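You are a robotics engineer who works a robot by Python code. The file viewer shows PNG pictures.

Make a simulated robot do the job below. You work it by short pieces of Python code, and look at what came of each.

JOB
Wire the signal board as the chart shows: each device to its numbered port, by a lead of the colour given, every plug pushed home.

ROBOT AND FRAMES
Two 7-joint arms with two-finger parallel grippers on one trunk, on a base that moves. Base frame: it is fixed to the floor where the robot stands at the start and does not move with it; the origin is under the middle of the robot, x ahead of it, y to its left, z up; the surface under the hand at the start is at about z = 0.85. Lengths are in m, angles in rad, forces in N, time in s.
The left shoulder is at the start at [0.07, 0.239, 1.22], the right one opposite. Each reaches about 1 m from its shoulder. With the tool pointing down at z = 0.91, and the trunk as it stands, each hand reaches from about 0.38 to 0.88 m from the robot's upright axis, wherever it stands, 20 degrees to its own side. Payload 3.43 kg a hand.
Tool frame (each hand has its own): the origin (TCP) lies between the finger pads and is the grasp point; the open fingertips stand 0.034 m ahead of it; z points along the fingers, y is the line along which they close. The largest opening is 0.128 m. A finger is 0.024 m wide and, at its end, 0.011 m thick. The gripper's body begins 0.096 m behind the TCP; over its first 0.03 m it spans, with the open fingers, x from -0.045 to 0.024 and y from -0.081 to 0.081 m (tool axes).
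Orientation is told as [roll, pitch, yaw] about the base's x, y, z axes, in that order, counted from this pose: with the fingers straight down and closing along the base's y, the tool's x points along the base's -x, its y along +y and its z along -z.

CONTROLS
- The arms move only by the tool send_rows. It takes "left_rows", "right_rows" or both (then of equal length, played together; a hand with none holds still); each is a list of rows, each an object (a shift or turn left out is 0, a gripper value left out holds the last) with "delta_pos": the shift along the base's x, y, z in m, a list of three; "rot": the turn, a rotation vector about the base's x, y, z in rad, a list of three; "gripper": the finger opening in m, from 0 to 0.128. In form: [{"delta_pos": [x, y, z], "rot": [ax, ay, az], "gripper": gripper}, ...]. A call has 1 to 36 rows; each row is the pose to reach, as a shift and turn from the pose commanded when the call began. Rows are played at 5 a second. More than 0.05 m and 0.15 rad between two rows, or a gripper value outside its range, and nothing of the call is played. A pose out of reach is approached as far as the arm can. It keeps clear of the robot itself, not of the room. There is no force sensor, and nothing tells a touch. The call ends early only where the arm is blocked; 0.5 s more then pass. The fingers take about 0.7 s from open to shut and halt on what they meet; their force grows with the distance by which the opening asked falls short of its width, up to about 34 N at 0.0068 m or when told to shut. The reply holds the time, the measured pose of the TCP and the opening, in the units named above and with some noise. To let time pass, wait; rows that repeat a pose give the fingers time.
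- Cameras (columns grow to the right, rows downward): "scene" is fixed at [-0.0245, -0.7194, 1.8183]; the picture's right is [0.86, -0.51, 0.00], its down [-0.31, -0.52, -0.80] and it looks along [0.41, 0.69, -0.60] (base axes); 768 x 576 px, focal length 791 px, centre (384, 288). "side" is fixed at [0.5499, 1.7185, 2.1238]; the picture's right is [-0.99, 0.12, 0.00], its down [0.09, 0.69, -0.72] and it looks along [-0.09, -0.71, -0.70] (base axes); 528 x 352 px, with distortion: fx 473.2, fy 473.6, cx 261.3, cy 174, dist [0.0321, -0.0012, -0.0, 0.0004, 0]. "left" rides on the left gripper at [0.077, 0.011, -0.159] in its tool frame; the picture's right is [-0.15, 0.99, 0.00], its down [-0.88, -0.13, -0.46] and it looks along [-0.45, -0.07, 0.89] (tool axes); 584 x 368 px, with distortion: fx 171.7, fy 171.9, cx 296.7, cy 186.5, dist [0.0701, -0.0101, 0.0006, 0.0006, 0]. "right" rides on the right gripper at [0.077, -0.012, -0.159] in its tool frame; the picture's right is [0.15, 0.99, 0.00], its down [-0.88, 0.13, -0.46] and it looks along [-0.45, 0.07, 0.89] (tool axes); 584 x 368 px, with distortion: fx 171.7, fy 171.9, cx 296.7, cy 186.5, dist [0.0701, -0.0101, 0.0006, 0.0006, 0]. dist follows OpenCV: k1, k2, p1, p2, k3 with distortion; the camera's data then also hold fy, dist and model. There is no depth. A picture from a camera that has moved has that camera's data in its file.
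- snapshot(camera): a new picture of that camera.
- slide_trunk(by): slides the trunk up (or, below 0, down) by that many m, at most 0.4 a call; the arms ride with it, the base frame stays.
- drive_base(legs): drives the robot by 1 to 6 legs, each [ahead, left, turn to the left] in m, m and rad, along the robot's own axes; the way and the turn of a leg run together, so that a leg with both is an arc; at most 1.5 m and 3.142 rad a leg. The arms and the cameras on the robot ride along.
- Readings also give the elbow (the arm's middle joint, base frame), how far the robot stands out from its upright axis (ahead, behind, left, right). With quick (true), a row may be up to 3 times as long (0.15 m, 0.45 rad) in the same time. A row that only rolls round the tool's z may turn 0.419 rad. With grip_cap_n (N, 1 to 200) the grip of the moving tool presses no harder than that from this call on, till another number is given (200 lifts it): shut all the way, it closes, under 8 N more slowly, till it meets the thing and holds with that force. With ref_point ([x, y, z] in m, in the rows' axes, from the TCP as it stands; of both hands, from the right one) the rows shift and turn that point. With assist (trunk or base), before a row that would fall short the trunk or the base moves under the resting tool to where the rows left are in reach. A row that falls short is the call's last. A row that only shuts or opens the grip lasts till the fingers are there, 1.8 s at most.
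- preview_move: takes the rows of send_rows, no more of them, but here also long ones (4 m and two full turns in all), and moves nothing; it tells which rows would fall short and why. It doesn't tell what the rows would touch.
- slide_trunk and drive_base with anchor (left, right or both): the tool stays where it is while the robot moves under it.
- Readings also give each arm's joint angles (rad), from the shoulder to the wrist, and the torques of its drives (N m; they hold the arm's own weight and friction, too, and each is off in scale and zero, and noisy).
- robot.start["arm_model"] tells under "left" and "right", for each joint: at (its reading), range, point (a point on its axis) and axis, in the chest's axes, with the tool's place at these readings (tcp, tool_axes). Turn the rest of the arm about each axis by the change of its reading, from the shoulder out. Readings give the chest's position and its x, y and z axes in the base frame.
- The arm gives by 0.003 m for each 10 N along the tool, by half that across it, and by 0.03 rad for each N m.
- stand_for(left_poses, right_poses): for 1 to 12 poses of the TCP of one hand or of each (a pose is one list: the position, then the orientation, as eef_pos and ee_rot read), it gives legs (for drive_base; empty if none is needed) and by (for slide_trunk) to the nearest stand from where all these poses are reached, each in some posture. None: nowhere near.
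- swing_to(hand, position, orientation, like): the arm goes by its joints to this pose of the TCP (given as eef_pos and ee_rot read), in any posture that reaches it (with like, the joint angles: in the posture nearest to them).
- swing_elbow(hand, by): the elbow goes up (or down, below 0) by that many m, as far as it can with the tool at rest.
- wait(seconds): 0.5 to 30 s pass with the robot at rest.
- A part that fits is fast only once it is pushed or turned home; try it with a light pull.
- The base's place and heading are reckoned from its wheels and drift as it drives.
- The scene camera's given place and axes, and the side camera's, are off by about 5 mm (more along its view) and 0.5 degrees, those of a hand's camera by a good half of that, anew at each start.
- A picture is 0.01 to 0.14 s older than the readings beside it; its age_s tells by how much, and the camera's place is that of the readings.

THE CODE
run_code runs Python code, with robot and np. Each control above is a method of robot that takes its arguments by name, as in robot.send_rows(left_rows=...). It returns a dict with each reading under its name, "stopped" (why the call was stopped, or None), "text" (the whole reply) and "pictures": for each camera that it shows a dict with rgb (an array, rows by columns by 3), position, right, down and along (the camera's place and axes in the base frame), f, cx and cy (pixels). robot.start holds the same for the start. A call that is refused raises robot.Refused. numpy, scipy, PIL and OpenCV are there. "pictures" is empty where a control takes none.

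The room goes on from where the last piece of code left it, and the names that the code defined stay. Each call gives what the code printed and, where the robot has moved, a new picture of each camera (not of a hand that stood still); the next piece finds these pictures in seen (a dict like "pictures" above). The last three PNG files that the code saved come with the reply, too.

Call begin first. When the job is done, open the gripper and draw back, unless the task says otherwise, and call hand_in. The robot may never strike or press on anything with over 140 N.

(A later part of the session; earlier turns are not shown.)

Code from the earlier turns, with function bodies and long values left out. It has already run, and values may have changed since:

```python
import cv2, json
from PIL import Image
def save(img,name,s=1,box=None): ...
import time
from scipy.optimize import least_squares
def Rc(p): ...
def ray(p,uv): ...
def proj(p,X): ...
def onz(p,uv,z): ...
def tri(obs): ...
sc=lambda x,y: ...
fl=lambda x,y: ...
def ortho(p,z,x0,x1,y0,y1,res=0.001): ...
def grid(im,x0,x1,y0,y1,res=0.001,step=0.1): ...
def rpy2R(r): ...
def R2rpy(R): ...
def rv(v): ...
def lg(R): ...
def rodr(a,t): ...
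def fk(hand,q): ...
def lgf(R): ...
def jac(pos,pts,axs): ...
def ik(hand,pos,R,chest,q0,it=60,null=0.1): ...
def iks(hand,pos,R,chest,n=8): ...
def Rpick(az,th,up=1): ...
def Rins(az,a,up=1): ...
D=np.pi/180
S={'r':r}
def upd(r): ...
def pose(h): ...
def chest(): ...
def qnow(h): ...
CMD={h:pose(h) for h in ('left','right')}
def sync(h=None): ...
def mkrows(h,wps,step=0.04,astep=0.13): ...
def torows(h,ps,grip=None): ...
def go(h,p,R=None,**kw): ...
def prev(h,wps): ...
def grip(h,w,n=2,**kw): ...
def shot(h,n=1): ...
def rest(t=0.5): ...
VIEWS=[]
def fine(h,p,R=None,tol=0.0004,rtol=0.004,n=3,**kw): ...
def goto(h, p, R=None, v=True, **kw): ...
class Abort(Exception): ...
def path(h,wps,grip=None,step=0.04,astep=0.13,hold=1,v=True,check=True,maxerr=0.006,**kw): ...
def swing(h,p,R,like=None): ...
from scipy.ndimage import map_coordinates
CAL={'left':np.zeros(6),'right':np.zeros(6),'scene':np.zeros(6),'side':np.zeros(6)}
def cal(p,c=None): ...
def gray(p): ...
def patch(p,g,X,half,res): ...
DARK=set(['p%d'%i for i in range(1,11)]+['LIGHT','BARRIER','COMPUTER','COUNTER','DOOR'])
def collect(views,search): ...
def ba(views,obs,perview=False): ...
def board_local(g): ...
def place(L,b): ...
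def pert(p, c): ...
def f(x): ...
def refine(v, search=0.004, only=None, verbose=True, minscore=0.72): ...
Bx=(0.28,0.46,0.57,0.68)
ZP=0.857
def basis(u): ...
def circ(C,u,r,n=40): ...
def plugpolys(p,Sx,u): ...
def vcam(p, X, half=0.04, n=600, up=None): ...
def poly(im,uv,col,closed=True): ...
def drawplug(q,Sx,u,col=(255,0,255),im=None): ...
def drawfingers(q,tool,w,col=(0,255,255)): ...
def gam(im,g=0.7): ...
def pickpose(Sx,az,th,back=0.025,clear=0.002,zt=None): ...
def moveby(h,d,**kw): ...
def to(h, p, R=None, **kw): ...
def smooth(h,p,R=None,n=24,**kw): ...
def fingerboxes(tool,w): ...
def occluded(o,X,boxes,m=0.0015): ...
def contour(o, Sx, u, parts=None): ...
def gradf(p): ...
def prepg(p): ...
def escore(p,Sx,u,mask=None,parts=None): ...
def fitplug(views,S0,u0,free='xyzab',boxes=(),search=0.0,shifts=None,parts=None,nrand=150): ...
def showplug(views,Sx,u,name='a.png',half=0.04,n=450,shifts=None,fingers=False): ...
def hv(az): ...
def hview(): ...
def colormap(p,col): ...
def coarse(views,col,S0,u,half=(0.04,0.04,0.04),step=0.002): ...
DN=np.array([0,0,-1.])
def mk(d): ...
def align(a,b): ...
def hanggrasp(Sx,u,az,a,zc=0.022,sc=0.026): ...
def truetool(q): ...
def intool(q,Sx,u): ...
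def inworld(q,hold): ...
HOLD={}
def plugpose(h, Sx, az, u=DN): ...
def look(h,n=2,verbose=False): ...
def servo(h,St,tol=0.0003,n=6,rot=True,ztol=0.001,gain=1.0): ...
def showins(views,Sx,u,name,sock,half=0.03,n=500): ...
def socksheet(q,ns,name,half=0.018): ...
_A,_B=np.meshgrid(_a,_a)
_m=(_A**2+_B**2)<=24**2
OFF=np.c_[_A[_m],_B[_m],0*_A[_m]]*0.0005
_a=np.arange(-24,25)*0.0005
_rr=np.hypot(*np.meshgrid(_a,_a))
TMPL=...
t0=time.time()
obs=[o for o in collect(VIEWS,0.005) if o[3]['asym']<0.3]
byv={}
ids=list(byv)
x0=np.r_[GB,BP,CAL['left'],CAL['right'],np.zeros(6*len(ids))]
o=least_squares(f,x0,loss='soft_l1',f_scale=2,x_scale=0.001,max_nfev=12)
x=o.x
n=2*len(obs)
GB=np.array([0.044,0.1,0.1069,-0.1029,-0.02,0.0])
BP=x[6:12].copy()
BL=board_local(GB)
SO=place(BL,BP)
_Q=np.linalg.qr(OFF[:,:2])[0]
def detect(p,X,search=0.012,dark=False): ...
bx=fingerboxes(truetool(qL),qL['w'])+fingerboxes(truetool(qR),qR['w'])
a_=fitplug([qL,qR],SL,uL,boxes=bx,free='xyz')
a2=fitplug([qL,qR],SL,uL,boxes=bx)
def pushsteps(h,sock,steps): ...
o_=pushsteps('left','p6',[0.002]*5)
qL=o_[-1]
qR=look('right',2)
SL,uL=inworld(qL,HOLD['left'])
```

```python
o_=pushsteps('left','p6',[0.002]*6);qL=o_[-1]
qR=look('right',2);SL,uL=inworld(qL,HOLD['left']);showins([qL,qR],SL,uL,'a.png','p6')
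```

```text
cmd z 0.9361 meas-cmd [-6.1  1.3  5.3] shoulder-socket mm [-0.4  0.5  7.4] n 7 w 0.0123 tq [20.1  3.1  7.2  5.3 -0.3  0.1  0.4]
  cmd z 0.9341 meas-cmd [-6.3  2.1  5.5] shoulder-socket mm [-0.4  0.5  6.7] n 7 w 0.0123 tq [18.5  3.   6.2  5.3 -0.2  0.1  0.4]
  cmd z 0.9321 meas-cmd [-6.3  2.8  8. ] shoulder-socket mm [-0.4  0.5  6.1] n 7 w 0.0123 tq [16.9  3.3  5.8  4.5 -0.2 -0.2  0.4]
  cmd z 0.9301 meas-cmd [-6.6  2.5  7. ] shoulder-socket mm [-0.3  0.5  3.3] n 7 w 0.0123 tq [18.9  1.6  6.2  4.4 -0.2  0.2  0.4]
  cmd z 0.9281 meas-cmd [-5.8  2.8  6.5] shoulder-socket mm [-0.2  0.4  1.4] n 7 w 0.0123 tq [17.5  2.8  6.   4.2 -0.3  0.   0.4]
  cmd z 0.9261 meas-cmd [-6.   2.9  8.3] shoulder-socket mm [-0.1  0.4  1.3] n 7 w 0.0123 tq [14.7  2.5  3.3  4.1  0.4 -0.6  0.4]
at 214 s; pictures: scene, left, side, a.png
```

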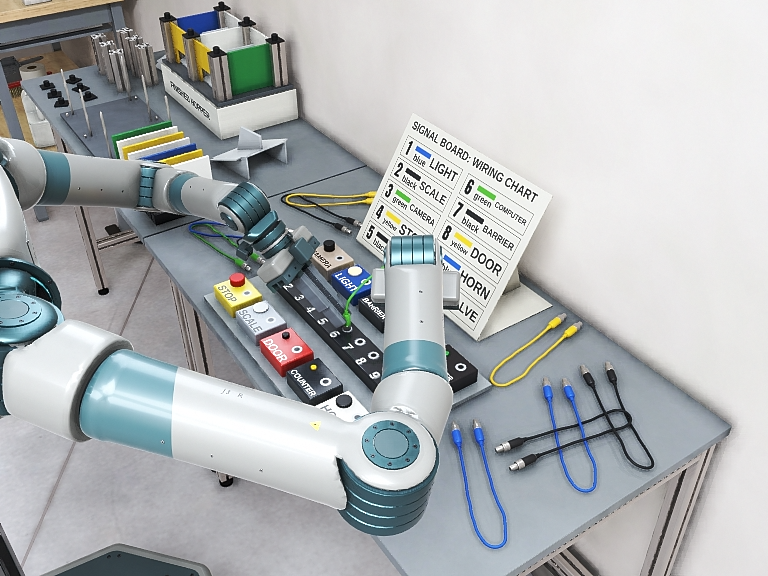

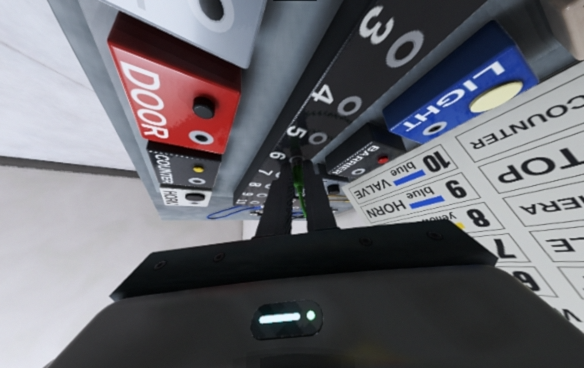

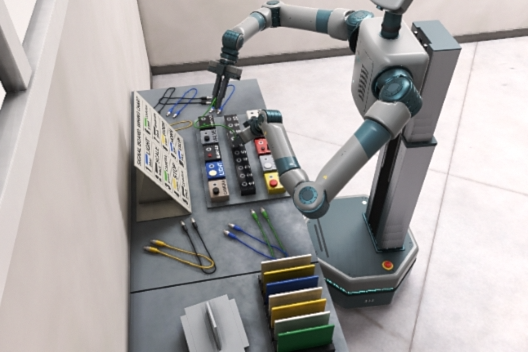

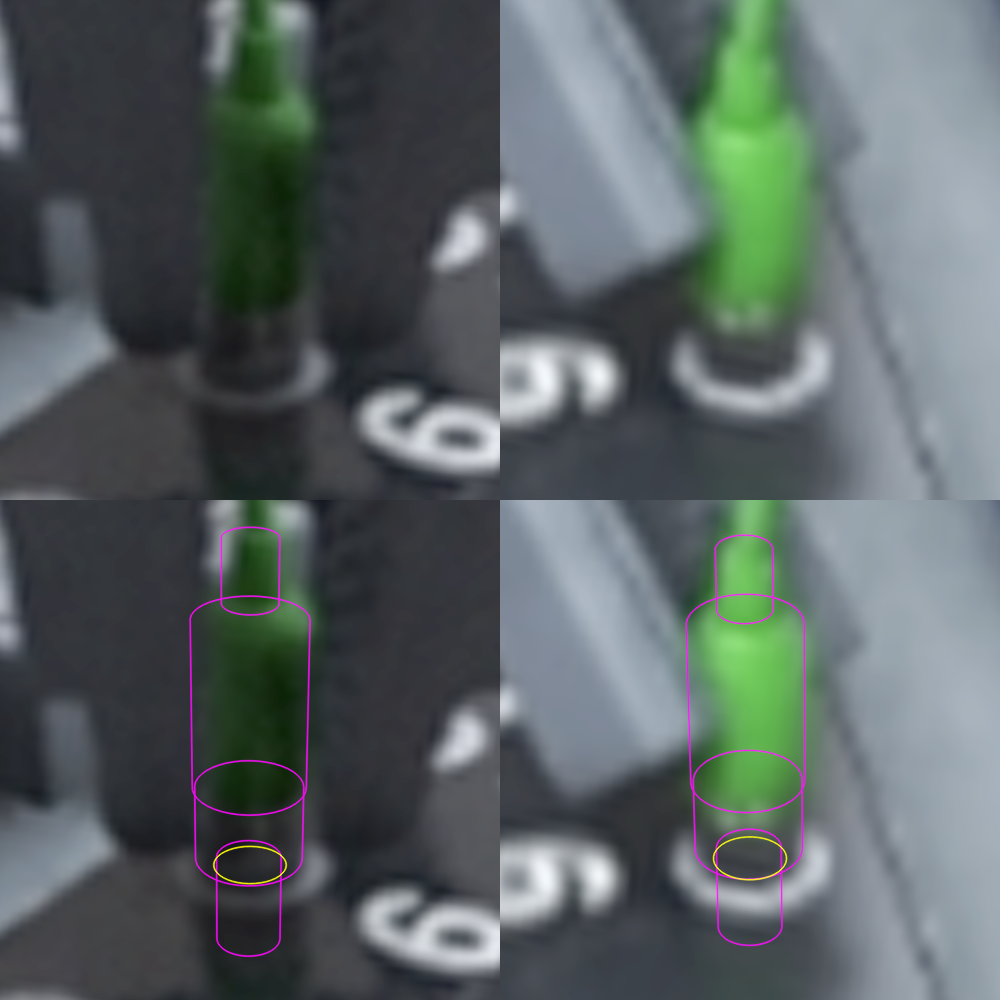

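```python
o_=pushsteps('left','p6',[0.002,0.002,-0.004,-0.004,-0.002,-0.0015,-0.001])
```

```text
cmd z 0.9241 meas-cmd [-6.1  2.9 10.2] shoulder-socket mm [-0.1  0.3  1.3] n 7 w 0.0123 tq [12.5  2.9  1.4  3.6  0.8 -1.1  0.4]
  cmd z 0.9221 meas-cmd [-5.6  2.3 12.7] shoulder-socket mm [0.1 0.2 1.2] n 7 w 0.0125 tq [11.   3.6  0.5  2.2  1.1 -1.5  0.4]
  cmd z 0.9261 meas-cmd [-5.2  2.2  8.9] shoulder-socket mm [0.3 0.3 1.1] n 7 w 0.0125 tq [15.2  1.8  3.   3.9  0.7 -0.8  0.4]
  cmd z 0.9301 meas-cmd [-5.9  3.1  5.3] shoulder-socket mm [0.3 0.2 1.2] n 7 w 0.0125 tq [19.3  1.2  6.2  5.4 -0.   0.1  0.4]
  cmd z 0.9321 meas-cmd [-5.9  2.9  3.4] shoulder-socket mm [0.3 0.2 1.2] n 7 w 0.0125 tq [20.3  1.3  7.2  7.6  0.2  0.4  0.4]
  cmd z 0.9336 meas-cmd [-5.9  2.9  2. ] shoulder-socket mm [0.2 0.3 1.2] n 7 w 0.0125 tq [20.9  0.9  7.8  7.6  0.2  0.7  0.4]
  cmd z 0.9346 meas-cmd [-5.9  2.9  1.1] shoulder-socket mm [0.1 0.4 1.2] n 7 w 0.0125 tq [23.2  0.2  9.6  8.4 -0.   1.1  0.4]
at 219 s; pictures: scene, side
```

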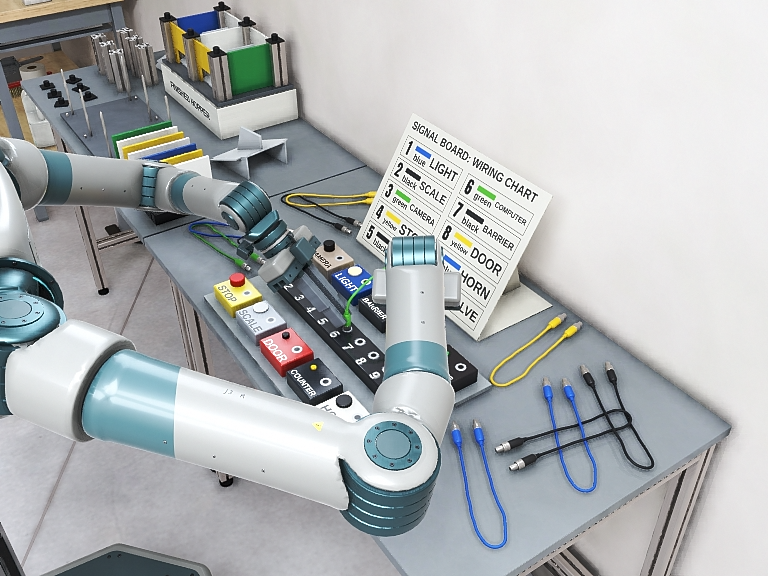

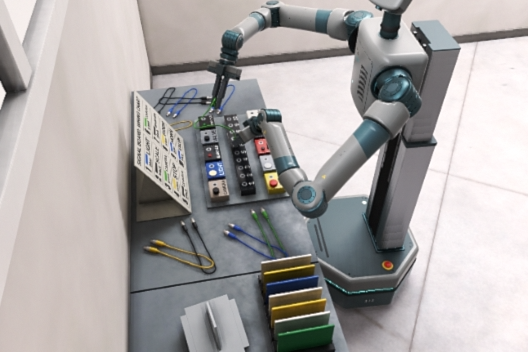

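```python
o_=pushsteps('left','p6',[-0.001,-0.001,0.010,-0.007])
print(grip('left',0.024,2))
def hdir(h):
    z=CMD[h][1][:,2].copy();z[2]=0;return z/np.linalg.norm(z)
moveby('left',-0.03*hdir('left')+[0,0,0.02],step=0.012);rest()
qL=look('left',3,True);qR=look('right',3,True)
Sx,u,_=fitplug([qL,qR],SO['p6'],DN);print((Sx-SO['p6'])*1e3,u)
showins([qL,qR],Sx,u,'a.png','p6')
```

```text
cmd z 0.9356 meas-cmd [-5.9  2.8  0.2] shoulder-socket mm [0.  0.5 1.3] n 7 w 0.0125 tq [24.   0.1 10.8  9.  -0.1  1.3  0.5]
  cmd z 0.9366 meas-cmd [-5.9  2.8 -0.7] shoulder-socket mm [-0.1  0.5  1.3] n 7 w 0.0125 tq [24.8 -0.2 11.1  9.8 -0.4  1.6  0.5]
  cmd z 0.9266 meas-cmd [-7.2  2.8  8.7] shoulder-socket mm [-0.1  0.7  1.1] n 7 w 0.0125 tq [14.7  3.2  3.6  4.3  1.  -0.7  0.4]
  cmd z 0.9336 meas-cmd [-5.8  2.   2.1] shoulder-socket mm [-0.1  0.6  1.2] n 7 w 0.0125 tq [24.6 -0.8 10.8  8.3 -0.5  1.8  0.5]
0.0248
left at [0.4297 0.326  0.9575] err mm [-5.4  1.9  3.9] rot [-0.001  0.007  0.001] w 0.0248 q [ 0.96  0.62 -1.13  2.22  0.83 -1.3   0.54]
refine ['p3', 'p4', 'p5', 'CAMERA', 'LIGHT', 'SCALE', 'BARRIER', 'DOOR', 'COUNTER'] c [ 0.8  1.  -1.4 -0.7 -1.9  0.3] max e 0.23
refine ['p4', 'p7', 'p8', 'p9', 'p10', 'SCALE', 'DOOR', 'COUNTER', 'COMPUTER'] c [-0.  -0.4 -0.8  1.6  0.7  0.4] max e 0.1
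[ 0.4976 -0.8509  0.7585] [ 0.0052  0.0177 -0.9998]
at 226 s; pictures: scene, left, side, a.png
```

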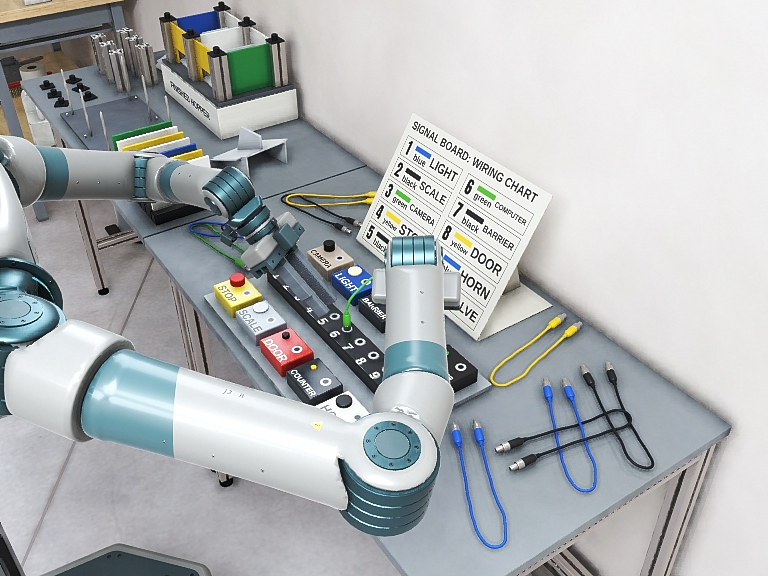

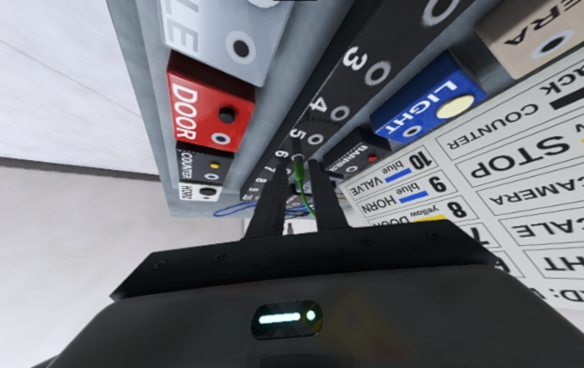

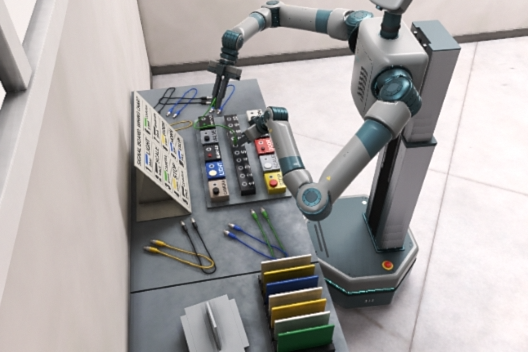

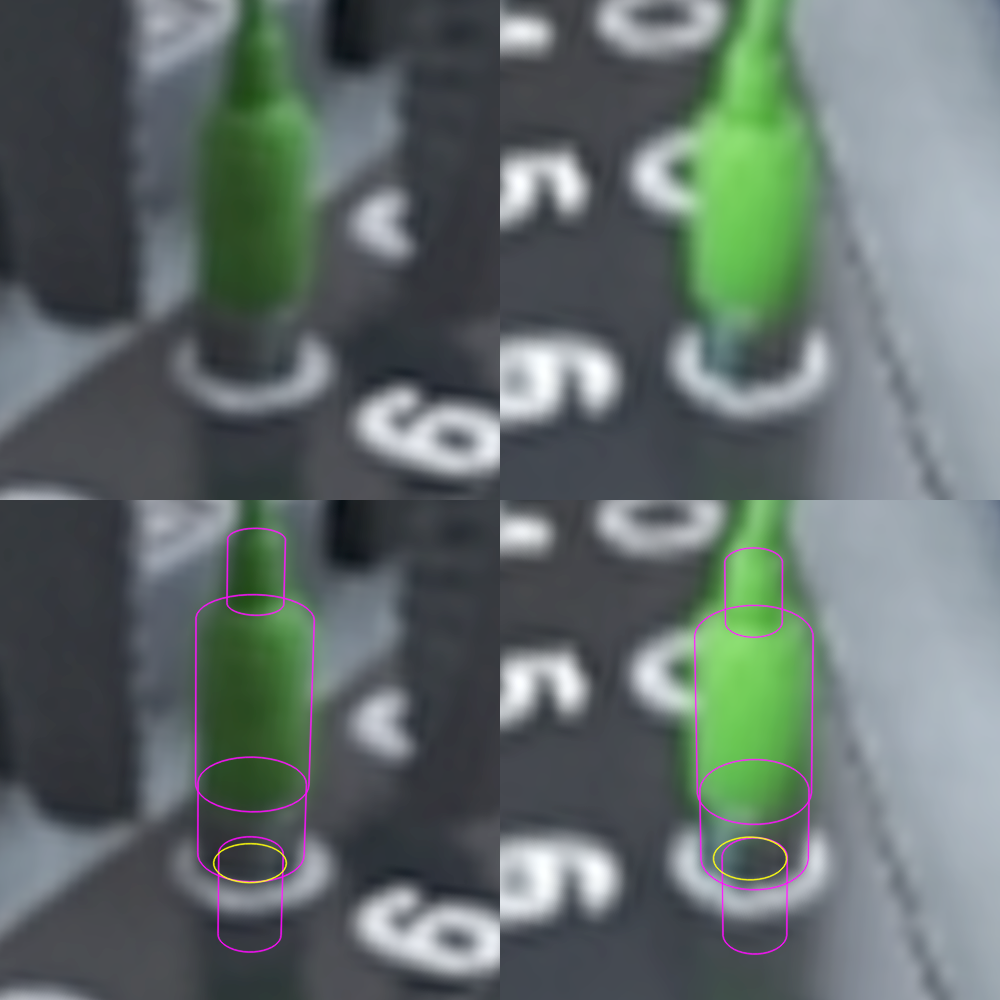

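```python
def approach(h,sock,az,hi=0.045,tol=0.0004):
    p,R=plugpose(h,SO[sock]+[0,0,hi],az);to(h,p,R,step=0.02,v=False)
    to(h,p+[0,0,0.024-hi],R,step=0.01,v=False)
    servo(h,SO[sock]+[0,0,0.021],n=1,tol=0.001,ztol=0.002)
    q,e=servo(h,SO[sock]+[0,0,0.0165],tol=tol,n=4,gain=0.8,ztol=0.0012)
    return q,e
def state(h,sock):
    q=look(h,1);Sx,u=inworld(q,HOLD[h]);return (Sx-SO[sock])*1e3,q
def dz(h,d,xy=(0,0)):
    return path(h,[(CMD[h][0]+[xy[0],xy[1],d],None)],v=False,check=False,step=0.002,hold=2,maxerr=0.035)
def push(h,sock,maxlag=10.5,pull=True):
    s,q=state(h,sock);z0=s[2];c0=CMD[h][0][2];log=[]
    lag=lambda s:(s[2]-z0)-(CMD[h][0][2]-c0)*1e3
    for i in range(22):
        dz(h,-0.002);s,q=state(h,sock);log.append((round(float(s[2]),1),round(float(lag(s)),1)))
        if s[2]>10.3 and lag(s)>4.5:
            print('MISS',s.round(1),log);qm=look(h,2);dz(h,(z0-s[2]+lag(s))*1e-3);return False,qm
        if lag(s)>=maxlag: break
    print('push (height,lag)',log,'xy',s[:2].round(1),'w',S['r'][h+'_width'],'n',q['n'])
    zs=s[2];ok=zs<3 and abs(log[-1][0]-log[-2][0])<0.5
    if not ok:
        print('NOT SEATED?');qm=look(h,2);dz(h,lag(s)*1e-3);return False,qm
    if pull:
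        dz(h,(lag(s)+2.5)*1e-3);s2,q=state(h,sock);print('pull: lag %.1f moved %.2f mm'%(lag(s2),s2[2]-zs))
        if s2[2]-zs>0.7: ok=False
        dz(h,-(8.5-lag(s2))*1e-3);s,q=state(h,sock);print('again: height %.1f lag %.1f'%(s[2],lag(s)))
    dz(h,(lag(s)-0.5)*1e-3)
    return ok,look(h,2)
def release(h,back=0.03,up=0.02,w=0.024):
    grip(h,w,3);moveby(h,-back*hdir(h)+[0,0,up],step=0.012,v=False);rest()
    return look(h,2)
moveby('left',-0.08*hdir('left')+[0,0.05,0.1],step=0.03)
qR,e=approach('right','COMPUTER',60*D)
SR,uR=inworld(qR,HOLD['right']);showins([qR],SR,uR,'a.png','COMPUTER')
```

```text
left at [0.3768 0.4359 1.0541] err mm [-6.1  1.1  0.5] rot [-0.002  0.006 -0.   ] w 0.0248 q [ 1.07  0.94 -0.97  2.45  1.16 -1.31  0.53]
  servo 0 n 6 e mm [-1.25  1.12 -1.39] tilt deg [0.3 0.1] c [-0.1  0.4 -1.5 -0.9  0.3 -1.2]
  servo 1 n 6 e mm [1.11 0.59 0.13] tilt deg [0.3 0.1] c [ 0.   0.5 -1.2  0.1 -0.6 -0.2]
  servo 0 n 6 e mm [ 1.11  0.58 -4.37] tilt deg [0.3 0.1] c [ 0.1  0.5 -1.2  0.1 -0.5 -0.1]
  servo 1 n 6 e mm [ 0.34 -0.29 -0.08] tilt deg [0.3 0.1] c [ 0.2  0.6 -0.2  1.  -0.7 -0.5]
  servo 2 n 6 e mm [-0.12  0.58  1.31] tilt deg [0.3 0.1] c [-0.8  0.1 -0.6  1.   1.3  1.7]
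  servo 3 n 6 e mm [-0.48  0.37 -0.46] tilt deg [0.3 0.1] c [-0.2  0.9 -0.7  0.9  0.2 -2.8]
  servo 4 n 6 e mm [ 0.04 -0.7  -0.56] tilt deg [0.3 0.1] c [ 0.4  0.1 -0.9  0.1 -0.3 -0.9]
at 234 s; pictures: scene, right, left, side, a.png
```

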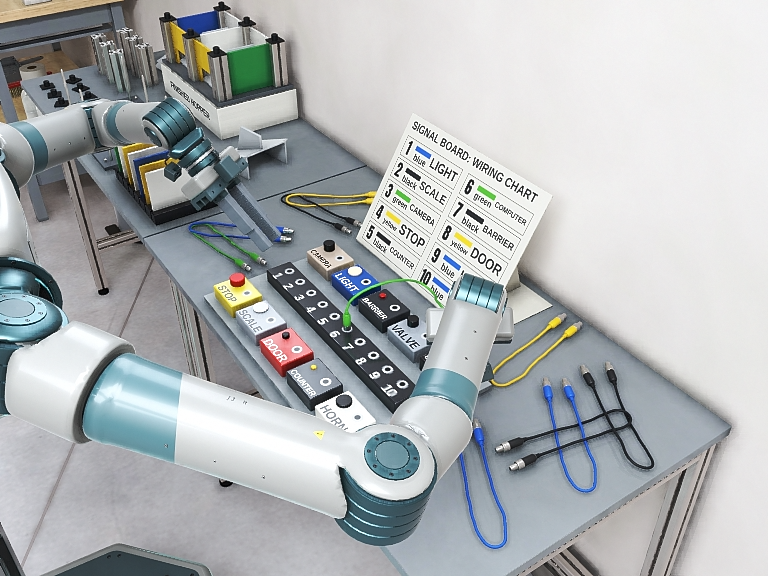

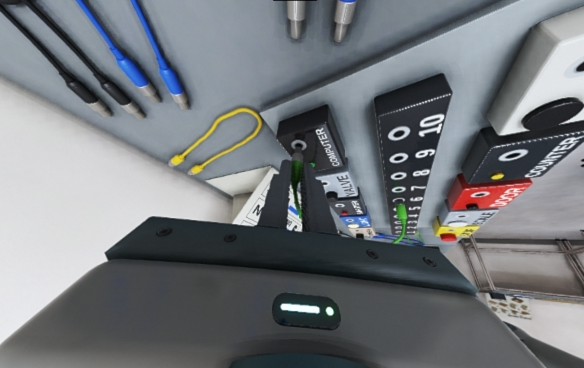

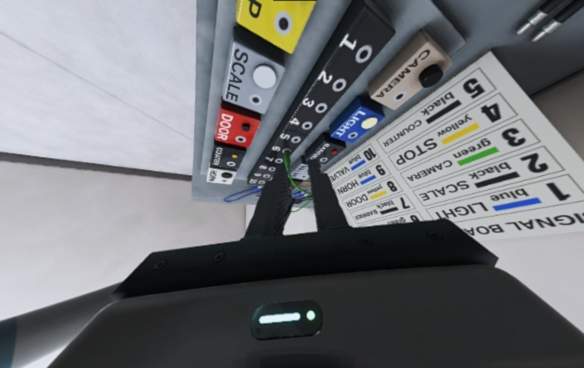

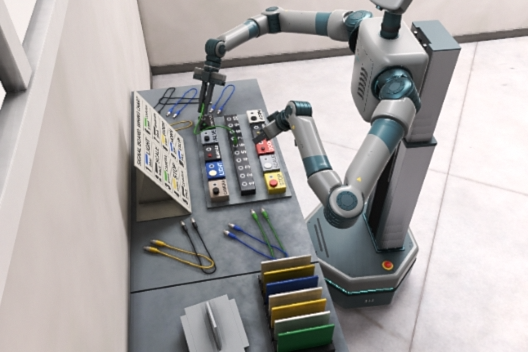

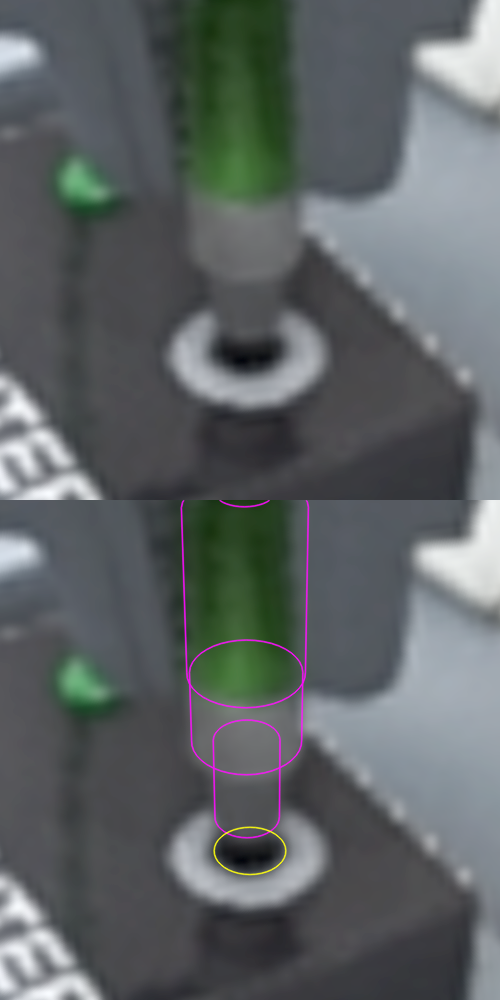

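```python
def sheet(qs,sock,name='a.png',half=0.03,n=400):
    Image.fromarray(gam(np.hstack([vcam(p,SO[sock]+[0,0,0.016],half,n)['rgb'] for p in qs]),0.7)).save(name)
ok,q=push('right','COMPUTER');qs=[q]
if ok: qs.append(release('right'))
sheet(qs,'COMPUTER')
```

```text
push (height,lag) [(15.8, 0.7), (13.4, 0.4), (11.6, 0.5), (10.5, 1.5), (8.4, 1.3), (7.3, 2.2), (7.0, 3.9), (6.2, 5.2), (5.6, 6.6), (1.5, 4.5), (1.1, 6.0), (1.0, 8.0), (1.0, 10.0), (1.0, 11.9)] xy [-0.4 -0.2] w 0.0123 n 6
pull: lag -2.3 moved 0.19 mm
again: height 0.9 lag 8.2
at 252 s; pictures: scene, right, side, a.png
```

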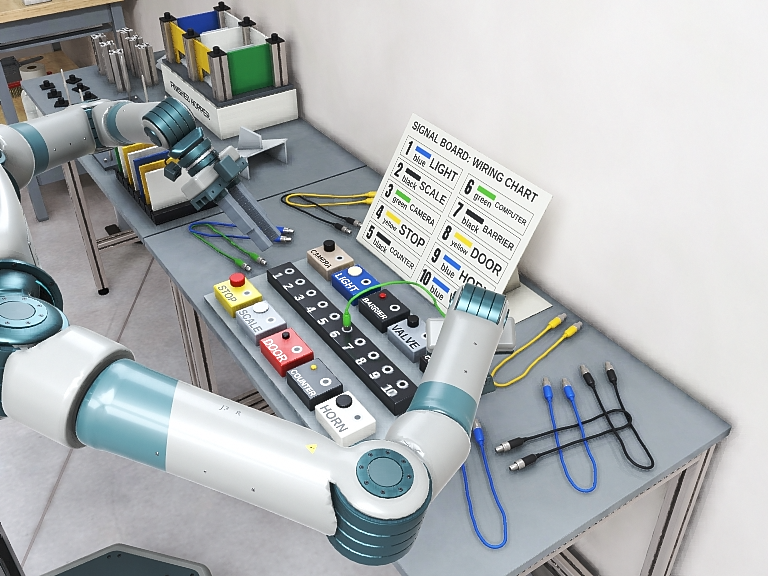

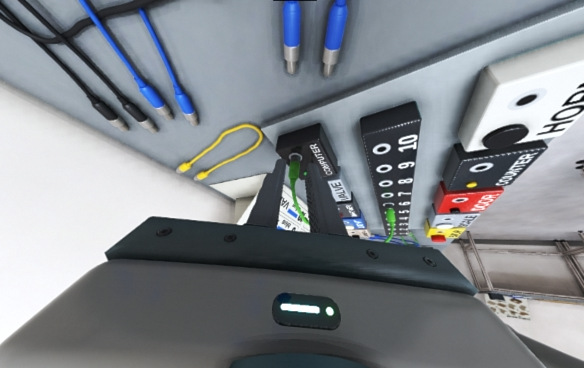

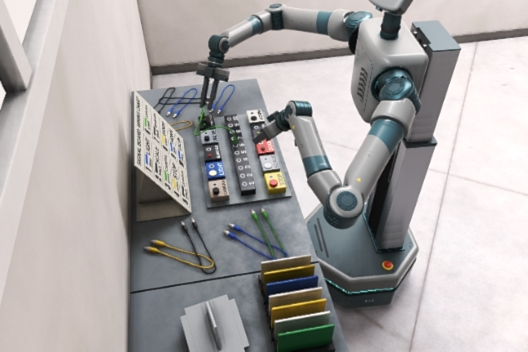

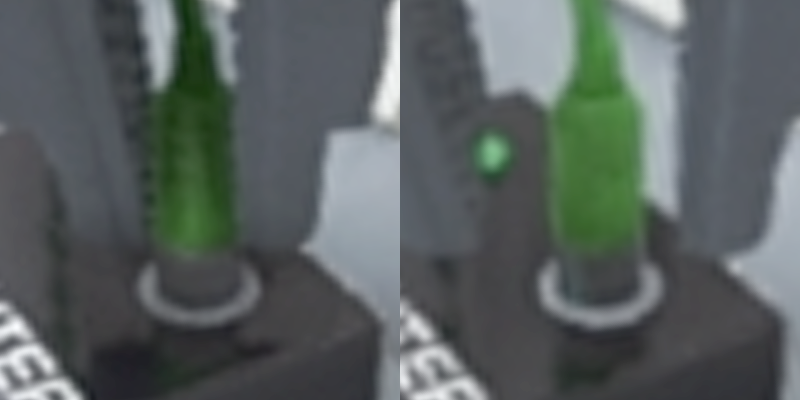

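```python
moveby('right',-0.06*hdir('right')+[0,-0.03,0.06],step=0.025)
go('right',(0.62,-0.12,1.08),Rins(40*D,10*D));rest();qa=look('right',2,True)
go('right',(0.76,-0.08,1.04),Rins(0,0));rest();qb=look('right',2,True)
Bx=(0.42,0.92,-0.26,0.16)
Image.fromarray(grid(ortho(qb,ZP,*Bx,res=0.0005),*Bx,res=0.0005,step=0.05)).save('a.png')
sv=cal(shot('scene',2));sd=cal(shot('side',2))
save(sv['rgb'],'b.png',3,(260,200,560,460))
```

```text
right at [ 0.5335 -0.0245  1.0175] err mm [3.7 1.8 1.5] rot [-0.001 -0.004 -0.001] w 0.0248 q [ 1.29  1.06 -1.24  1.71  1.71 -1.11 -0.49]
right at [ 0.6245 -0.1212  1.0799] err mm [ 4.5 -1.2 -0.1] rot [-0.002 -0.001  0.003] w 0.0248 q [ 1.59  0.78 -1.38  1.13  1.55 -1.6  -0.35]
refine ['p7', 'p8', 'p9', 'p10', 'STOP', 'SCALE', 'BARRIER', 'DOOR', 'VALVE', 'COUNTER', 'HORN'] c [ 1.2 -0.1 -0.3  2.3 -0.3 -0.4] max e 0.17
Traceback (most recent call last):
  File "code37", line 4, in <module>
    go('right',(0.76,-0.08,1.04),Rins(0,0));rest();qb=look('right',2,True)
    ~~^^^^^^^^^^^^^^^^^^^^^^^^^^^^^^^^^^^^^
  File "code6", line 34, in go
    def go(h,p,R=None,**kw): return path(h,[(p,R)],**kw)
                                    ~~~~^^^^^^^^^^^^^^^^
  File "code9", line 6, in path
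    if 'every row is in reach' not in t: raise Abort('preview: '+t)
                                         ^^^^^^^^^^^^^^^^^^^^^^^^^^
Abort: preview: right hand would fall short: row 2, 3 (row 2: the arm is stretched; short by 0.012 m and 0.052 rad; no clear posture reaches the last pose from here; it does with the base 0.2 m ahead and 0.0 to the left; with assist the robot looks for a place from which the rows are in reach)
at 256 s; pictures: scene, right, side
```

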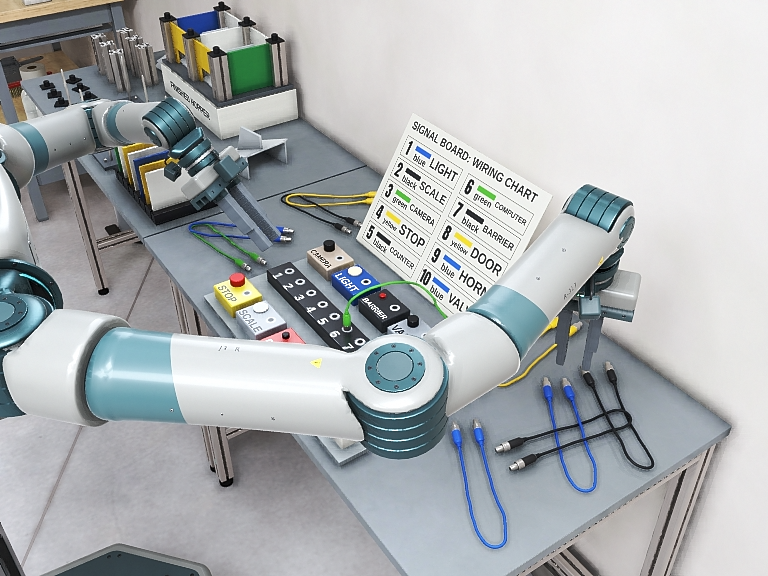

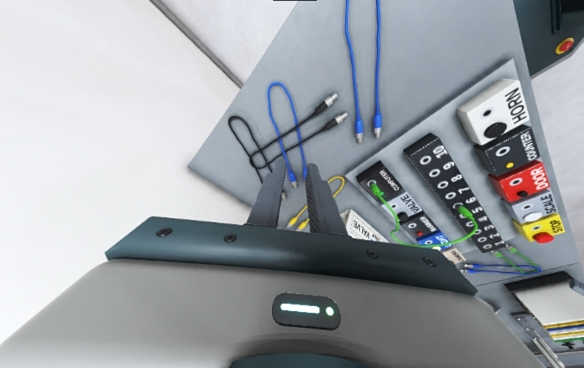

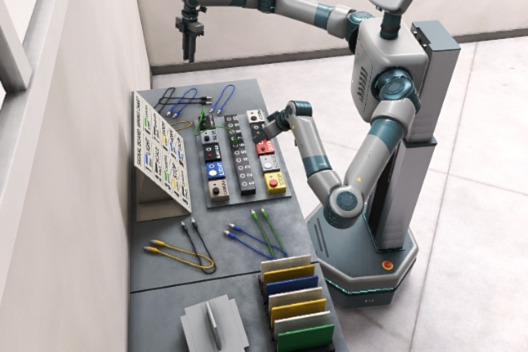

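```python
Bx=(0.42,0.92,-0.26,0.16)
Image.fromarray(grid(ortho(qa,ZP,*Bx,res=0.0005),*Bx,res=0.0005,step=0.05)).save('a.png')
sv=cal(shot('scene',2));qL=look('left',2)
def carve(views,col,box,step=0.004,need=None):
    g=[np.arange(box[2*i],box[2*i+1],step) for i in range(3)];G=np.stack(np.meshgrid(*g,indexing='ij'),-1).reshape(-1,3);cnt=np.zeros(len(G))
    for p in views:
        c=cv2.dilate((colormap(p,col)>0.45).astype(np.uint8),np.ones((3,3)));uv=proj(p,G)
        cnt+=map_coordinates(c,[uv[:,1],uv[:,0]],order=0)
    return G[cnt>=(need or len(views))]
pts=carve([sv,qa],'green',(0.42,0.72,0.05,0.36,0.90,1.15))
for y in np.arange(0.08,0.34,0.02):
    m=np.abs(pts[:,1]-y)<0.004
    if m.any(): print(round(y,2),np.median(pts[m],0),pts[m].std(0).round(3))
```

```text
0.08 [0.5   0.082 1.1  ] [0.01  0.002 0.015]
0.1 [0.508 0.1   1.092] [0.014 0.002 0.016]
0.12 [0.528 0.118 1.06 ] [0.02  0.002 0.018]
0.14 [0.54  0.142 1.044] [0.042 0.002 0.05 ]
0.16 [0.552 0.158 1.032] [0.045 0.002 0.048]
0.18 [0.564 0.178 1.016] [0.04  0.002 0.039]
0.2 [0.576 0.202 1.   ] [0.02  0.002 0.029]
0.22 [0.582 0.222 0.988] [0.024 0.002 0.025]
0.24 [0.586 0.242 0.976] [0.038 0.002 0.023]
0.26 [0.556 0.262 0.972] [0.054 0.002 0.021]
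0.28 [0.5   0.282 0.948] [0.059 0.002 0.022]
0.3 [0.58  0.298 0.936] [0.059 0.002 0.017]
0.32 [0.604 0.318 0.924] [0.017 0.002 0.009]
at 256 s; pictures: a.png
```

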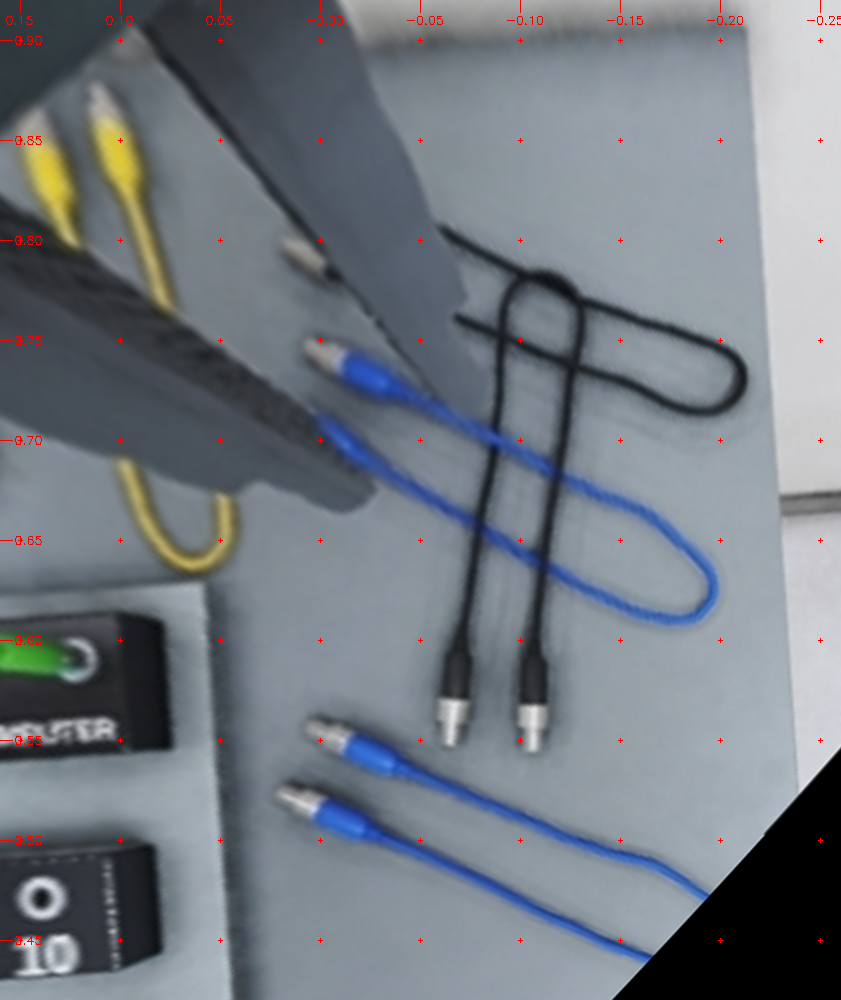

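```python
go('left',(0.47,0.52,1.06),Rins(-80*D,35*D),grip=0.11);rest();qL=look('left',2,True)
w=vcam(qL,np.array([0.53,0.2,0.95]),0.22,900);Image.fromarray(gam(w['rgb'],0.7)).save('a.png')
pts=carve([sv,qa,qL],'green',(0.42,0.72,0.05,0.36,0.90,1.15))
for y in np.arange(0.08,0.34,0.02):
    m=np.abs(pts[:,1]-y)<0.004
    if m.any(): print(round(y,2),np.median(pts[m],0),pts[m].std(0).round(3))
```

```text
left at [0.4623 0.5205 1.0611] err mm [-7.7  0.5  1.1] rot [ 0.002  0.01  -0.001] w 0.1099 q [ 1.16  0.96 -0.94  1.88  1.75 -1.39 -0.54]
refine ['p1', 'p2', 'p3', 'p4', 'p5', 'CAMERA', 'STOP', 'LIGHT', 'SCALE'] c [ 0.8  1.  -0.9  1.7 -0.5  1.3] max e 0.1
0.16 [0.592 0.162 0.96 ] [0.    0.002 0.002]
0.18 [0.596 0.178 0.96 ] [0.003 0.002 0.004]
0.2 [0.61  0.202 0.944] [0.002 0.    0.   ]
0.22 [0.612 0.222 0.94 ] [0.008 0.002 0.011]
0.24 [0.612 0.242 0.948] [0.021 0.002 0.021]
0.26 [0.556 0.262 0.964] [0.044 0.002 0.018]
0.28 [0.472 0.278 0.924] [0.044 0.002 0.022]
0.3 [0.468 0.298 0.912] [0.003 0.002 0.007]
at 259 s; pictures: scene, left, side, a.png
```

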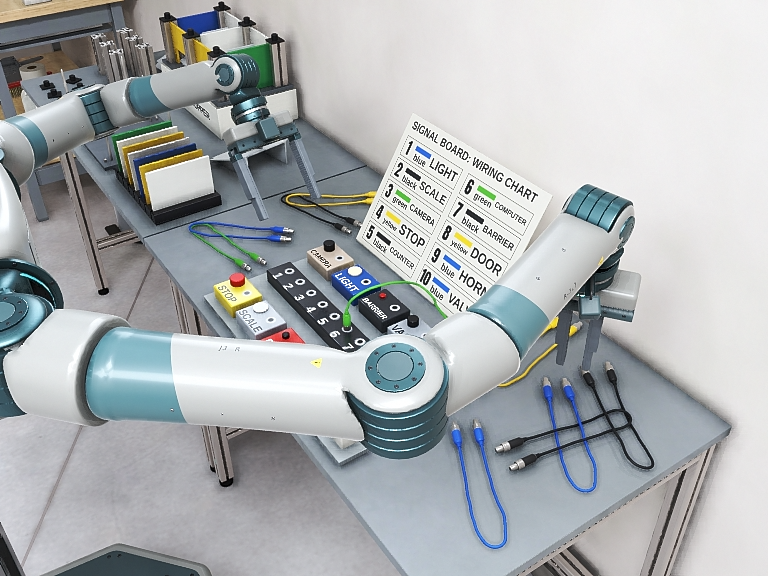

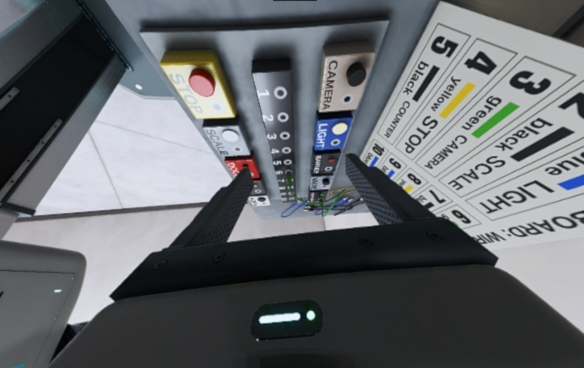

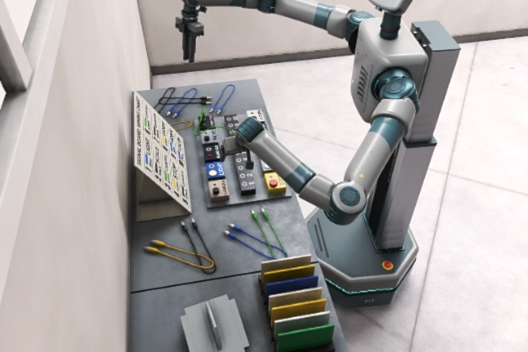

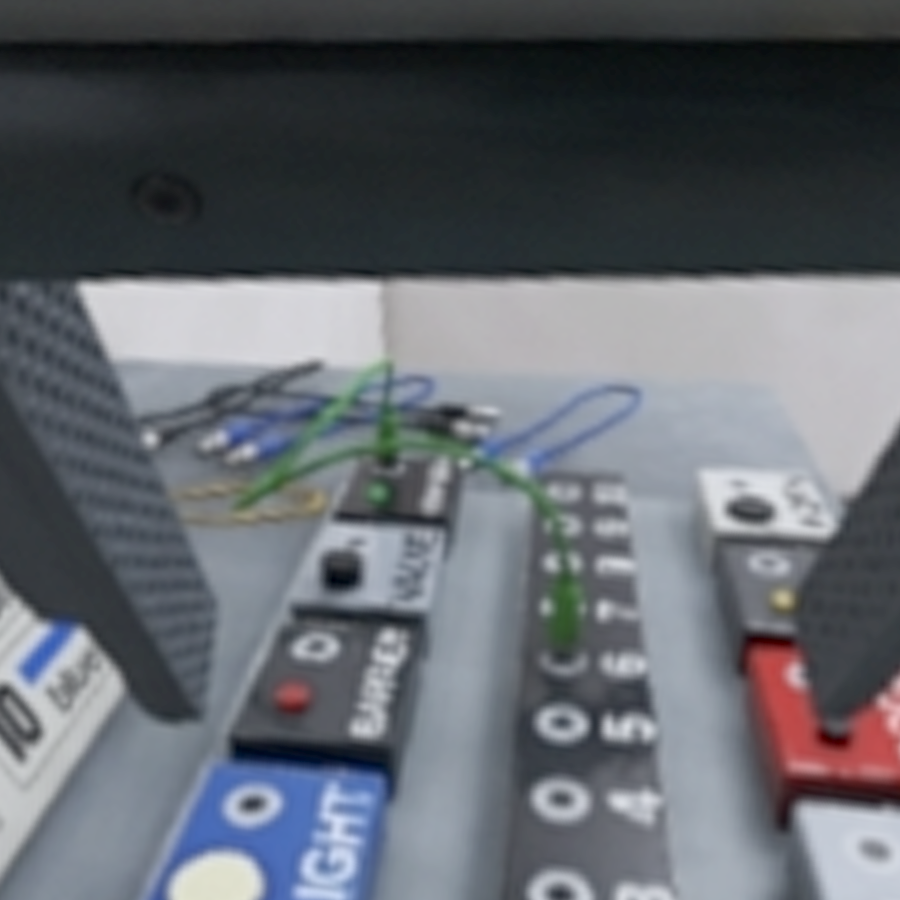

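```python
def rollpath(h,p1,R1,sign,n=4):
    # waypoints to p1,R1 that roll about the tool axis in the given sense (+1: about +z of the tool)
    p0,Ra=CMD[h];A=align(Ra[:,2],R1[:,2]);M=(A@Ra).T@R1;ang=np.arctan2(M[1,0],M[0,0])
    if sign and ang*sign<0 and abs(ang)>0.6: ang+=sign*2*np.pi
    w=lg(A);p1=np.array(p1,float)
    return [(p0+(p1-p0)*k/n,rv(w*k/n)@Ra@rv([0,0,ang*k/n])) for k in range(1,n+1)]
def fittable(views,S0,az,col=None,search=0.003):
    S0=np.array([S0[0],S0[1],ZP]);u0=hv(az)
    bx=[] 
    if col: S0,_=coarse(views,col,S0,u0,half=(0.008,0.008,0),step=0.001)
    bx=fingerboxes(truetool(views[-1]),views[-1]['w']) if len(views)==1 else ()
    Sx,u,s=fitplug(views,S0,u0,free='xya',search=search,nrand=80,boxes=bx);return Sx,np.arctan2(u[1],u[0])
def totrue(h,q,p,R=None,**kw):
    # move so that the camera-derived tool pose becomes p,R
    pt,Rt=truetool(q);R2=None if R is None else R@Rt.T@CMD[h][1]
    return path(h,[(CMD[h][0]+np.array(p)-pt,R2)],**kw)
TH=40*D
Sx,az=fittable([qa],(0.553,-0.005),66*D,'blue');print(Sx,az/D)
pp,Rp=pickpose(Sx,az,TH,clear=0.001)
go('left',(0.42,0.56,1.12),Rins(-60*D,30*D),grip=0.06)
for sg in (1,-1): print(sg,prev('right',rollpath('right',pp+[0,0,0.16],Rp,sg)+[(pp,Rp)]))
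```

```text
[ 0.5513 -0.0071  0.857 ] 65.58910308633668
left at [0.4111 0.5615 1.124 ] err mm [-8.9  1.5  4. ] rot [-0.003  0.004  0.003] w 0.0599 q [ 1.29  1.12 -0.94  2.13  1.7  -1.43 -0.04]
1 every row is in reach
-1 right hand would fall short: row 10, 11 (row 10: joint 7 at its end (1 is at the shoulder); short by 0.009 m and 0.279 rad; another posture of the arm reaches the last pose; with assist the robot looks for a place from which the rows are in reach)
at 261 s; pictures: scene, left, side
```

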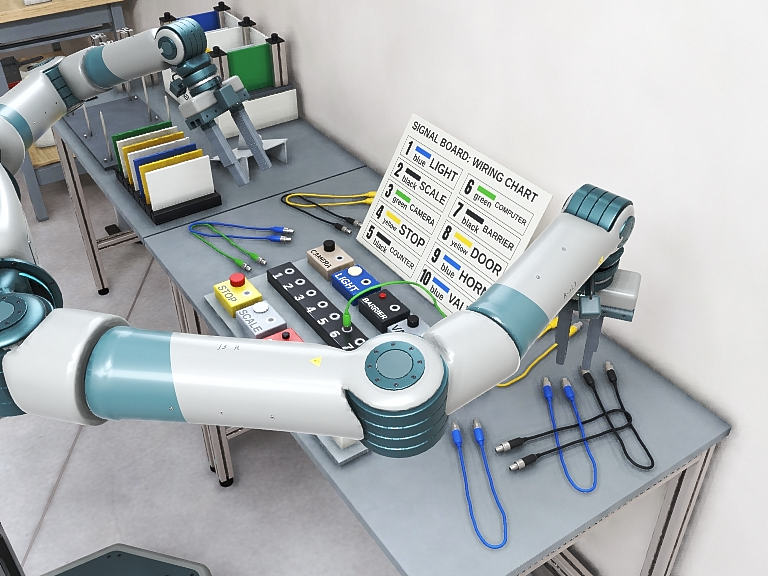

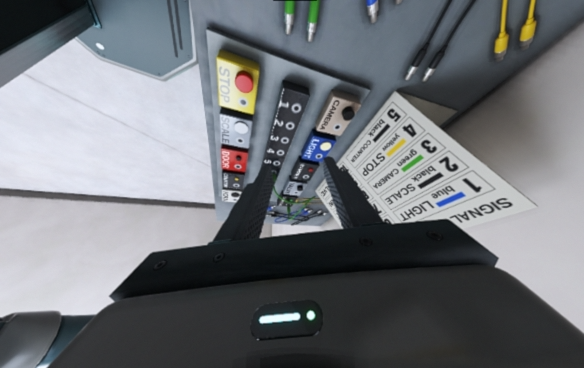

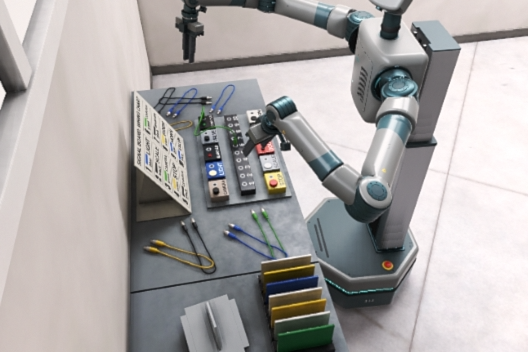

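```python
sync()
def pick_hover(h,Sx,az,col,th=TH,zh=0.03):
    pp,Rp=pickpose(Sx,az,th,clear=0.001)
    to(h,pp+[0,0,zh],Rp,grip=0.026,step=0.03,v=False);rest();q=look(h,2,True)
    S2,az2=fittable([q],Sx,az,col);print('fit',S2,round(az2/D,1),'moved mm',((S2-Sx)*1e3).round(1));return S2,az2,q
def pick_down(h,Sx,az,q,th=TH,clear=0.001):
    pp,Rp=pickpose(Sx,az,th,clear=clear)
    totrue(h,q,pp+[0,0,0.007],Rp,step=0.01,v=False);q=look(h,1)
    totrue(h,q,pp,Rp,step=0.003,v=False,hold=2);q0=look(h,2);e=pp-truetool(q0)[0]
    if abs(e[2])>0.0008 or np.linalg.norm(e[:2])>0.002:
        totrue(h,q0,pp,None,step=0.003,v=False,hold=2);q0=look(h,2);e=pp-truetool(q0)[0]
    print('pick err mm',(e*1e3).round(1),'n',q0['n'])
    upd(robot.send_rows(**{h+'_rows':[{'gripper':w} for w in (0.021,0.017,0.013,0.008,0.0,0.0)]}));rest();print('w',S['r'][h+'_width'])
    q1=look(h,2);s,u=intool(q1,Sx,hv(az))
    HOLD[h]=(np.array([s[0],YC[h],s[2]]),np.array([u[0],0,u[2]])/np.hypot(u[0],u[2]));print('hold',s,u)
    return q0,q1
YC={'left':-0.0001,'right':0.0001}
path('right',rollpath('right',pp+[0,0,0.16],Rp,1),grip=0.026)
Sx,az,q=pick_hover('right',Sx,az,'blue');qh=q
q0,q1=pick_down('right',Sx,az,q)
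showplug([qh,q0,q1],*inworld(q1,HOLD['right']),half=0.035,n=450,fingers=True)
```

```text
right at [ 0.5328 -0.0442  1.0429] err mm [-0.6  2.4  0.9] rot [0.002 0.002 0.001] w 0.0264 q [ 1.28  1.15 -1.28  1.62  2.1  -0.96  2.24]
refine ['p7', 'p8', 'p9', 'p10', 'DOOR', 'VALVE', 'COUNTER', 'HORN'] c [-0.3  0.2 -1.   5.9 -0.4  2. ] max e 0.12
fit [ 0.5511 -0.007   0.857 ] 65.4 moved mm [-0.2  0.2  0. ]
pick err mm [-0.7 -0.5  0.3] n 6
w 0.0126
hold [ 0.0093 -0.0002  0.0485] [ 0.6445 -0.0027  0.7646]
at 273 s; pictures: scene, right, side, a.png
```

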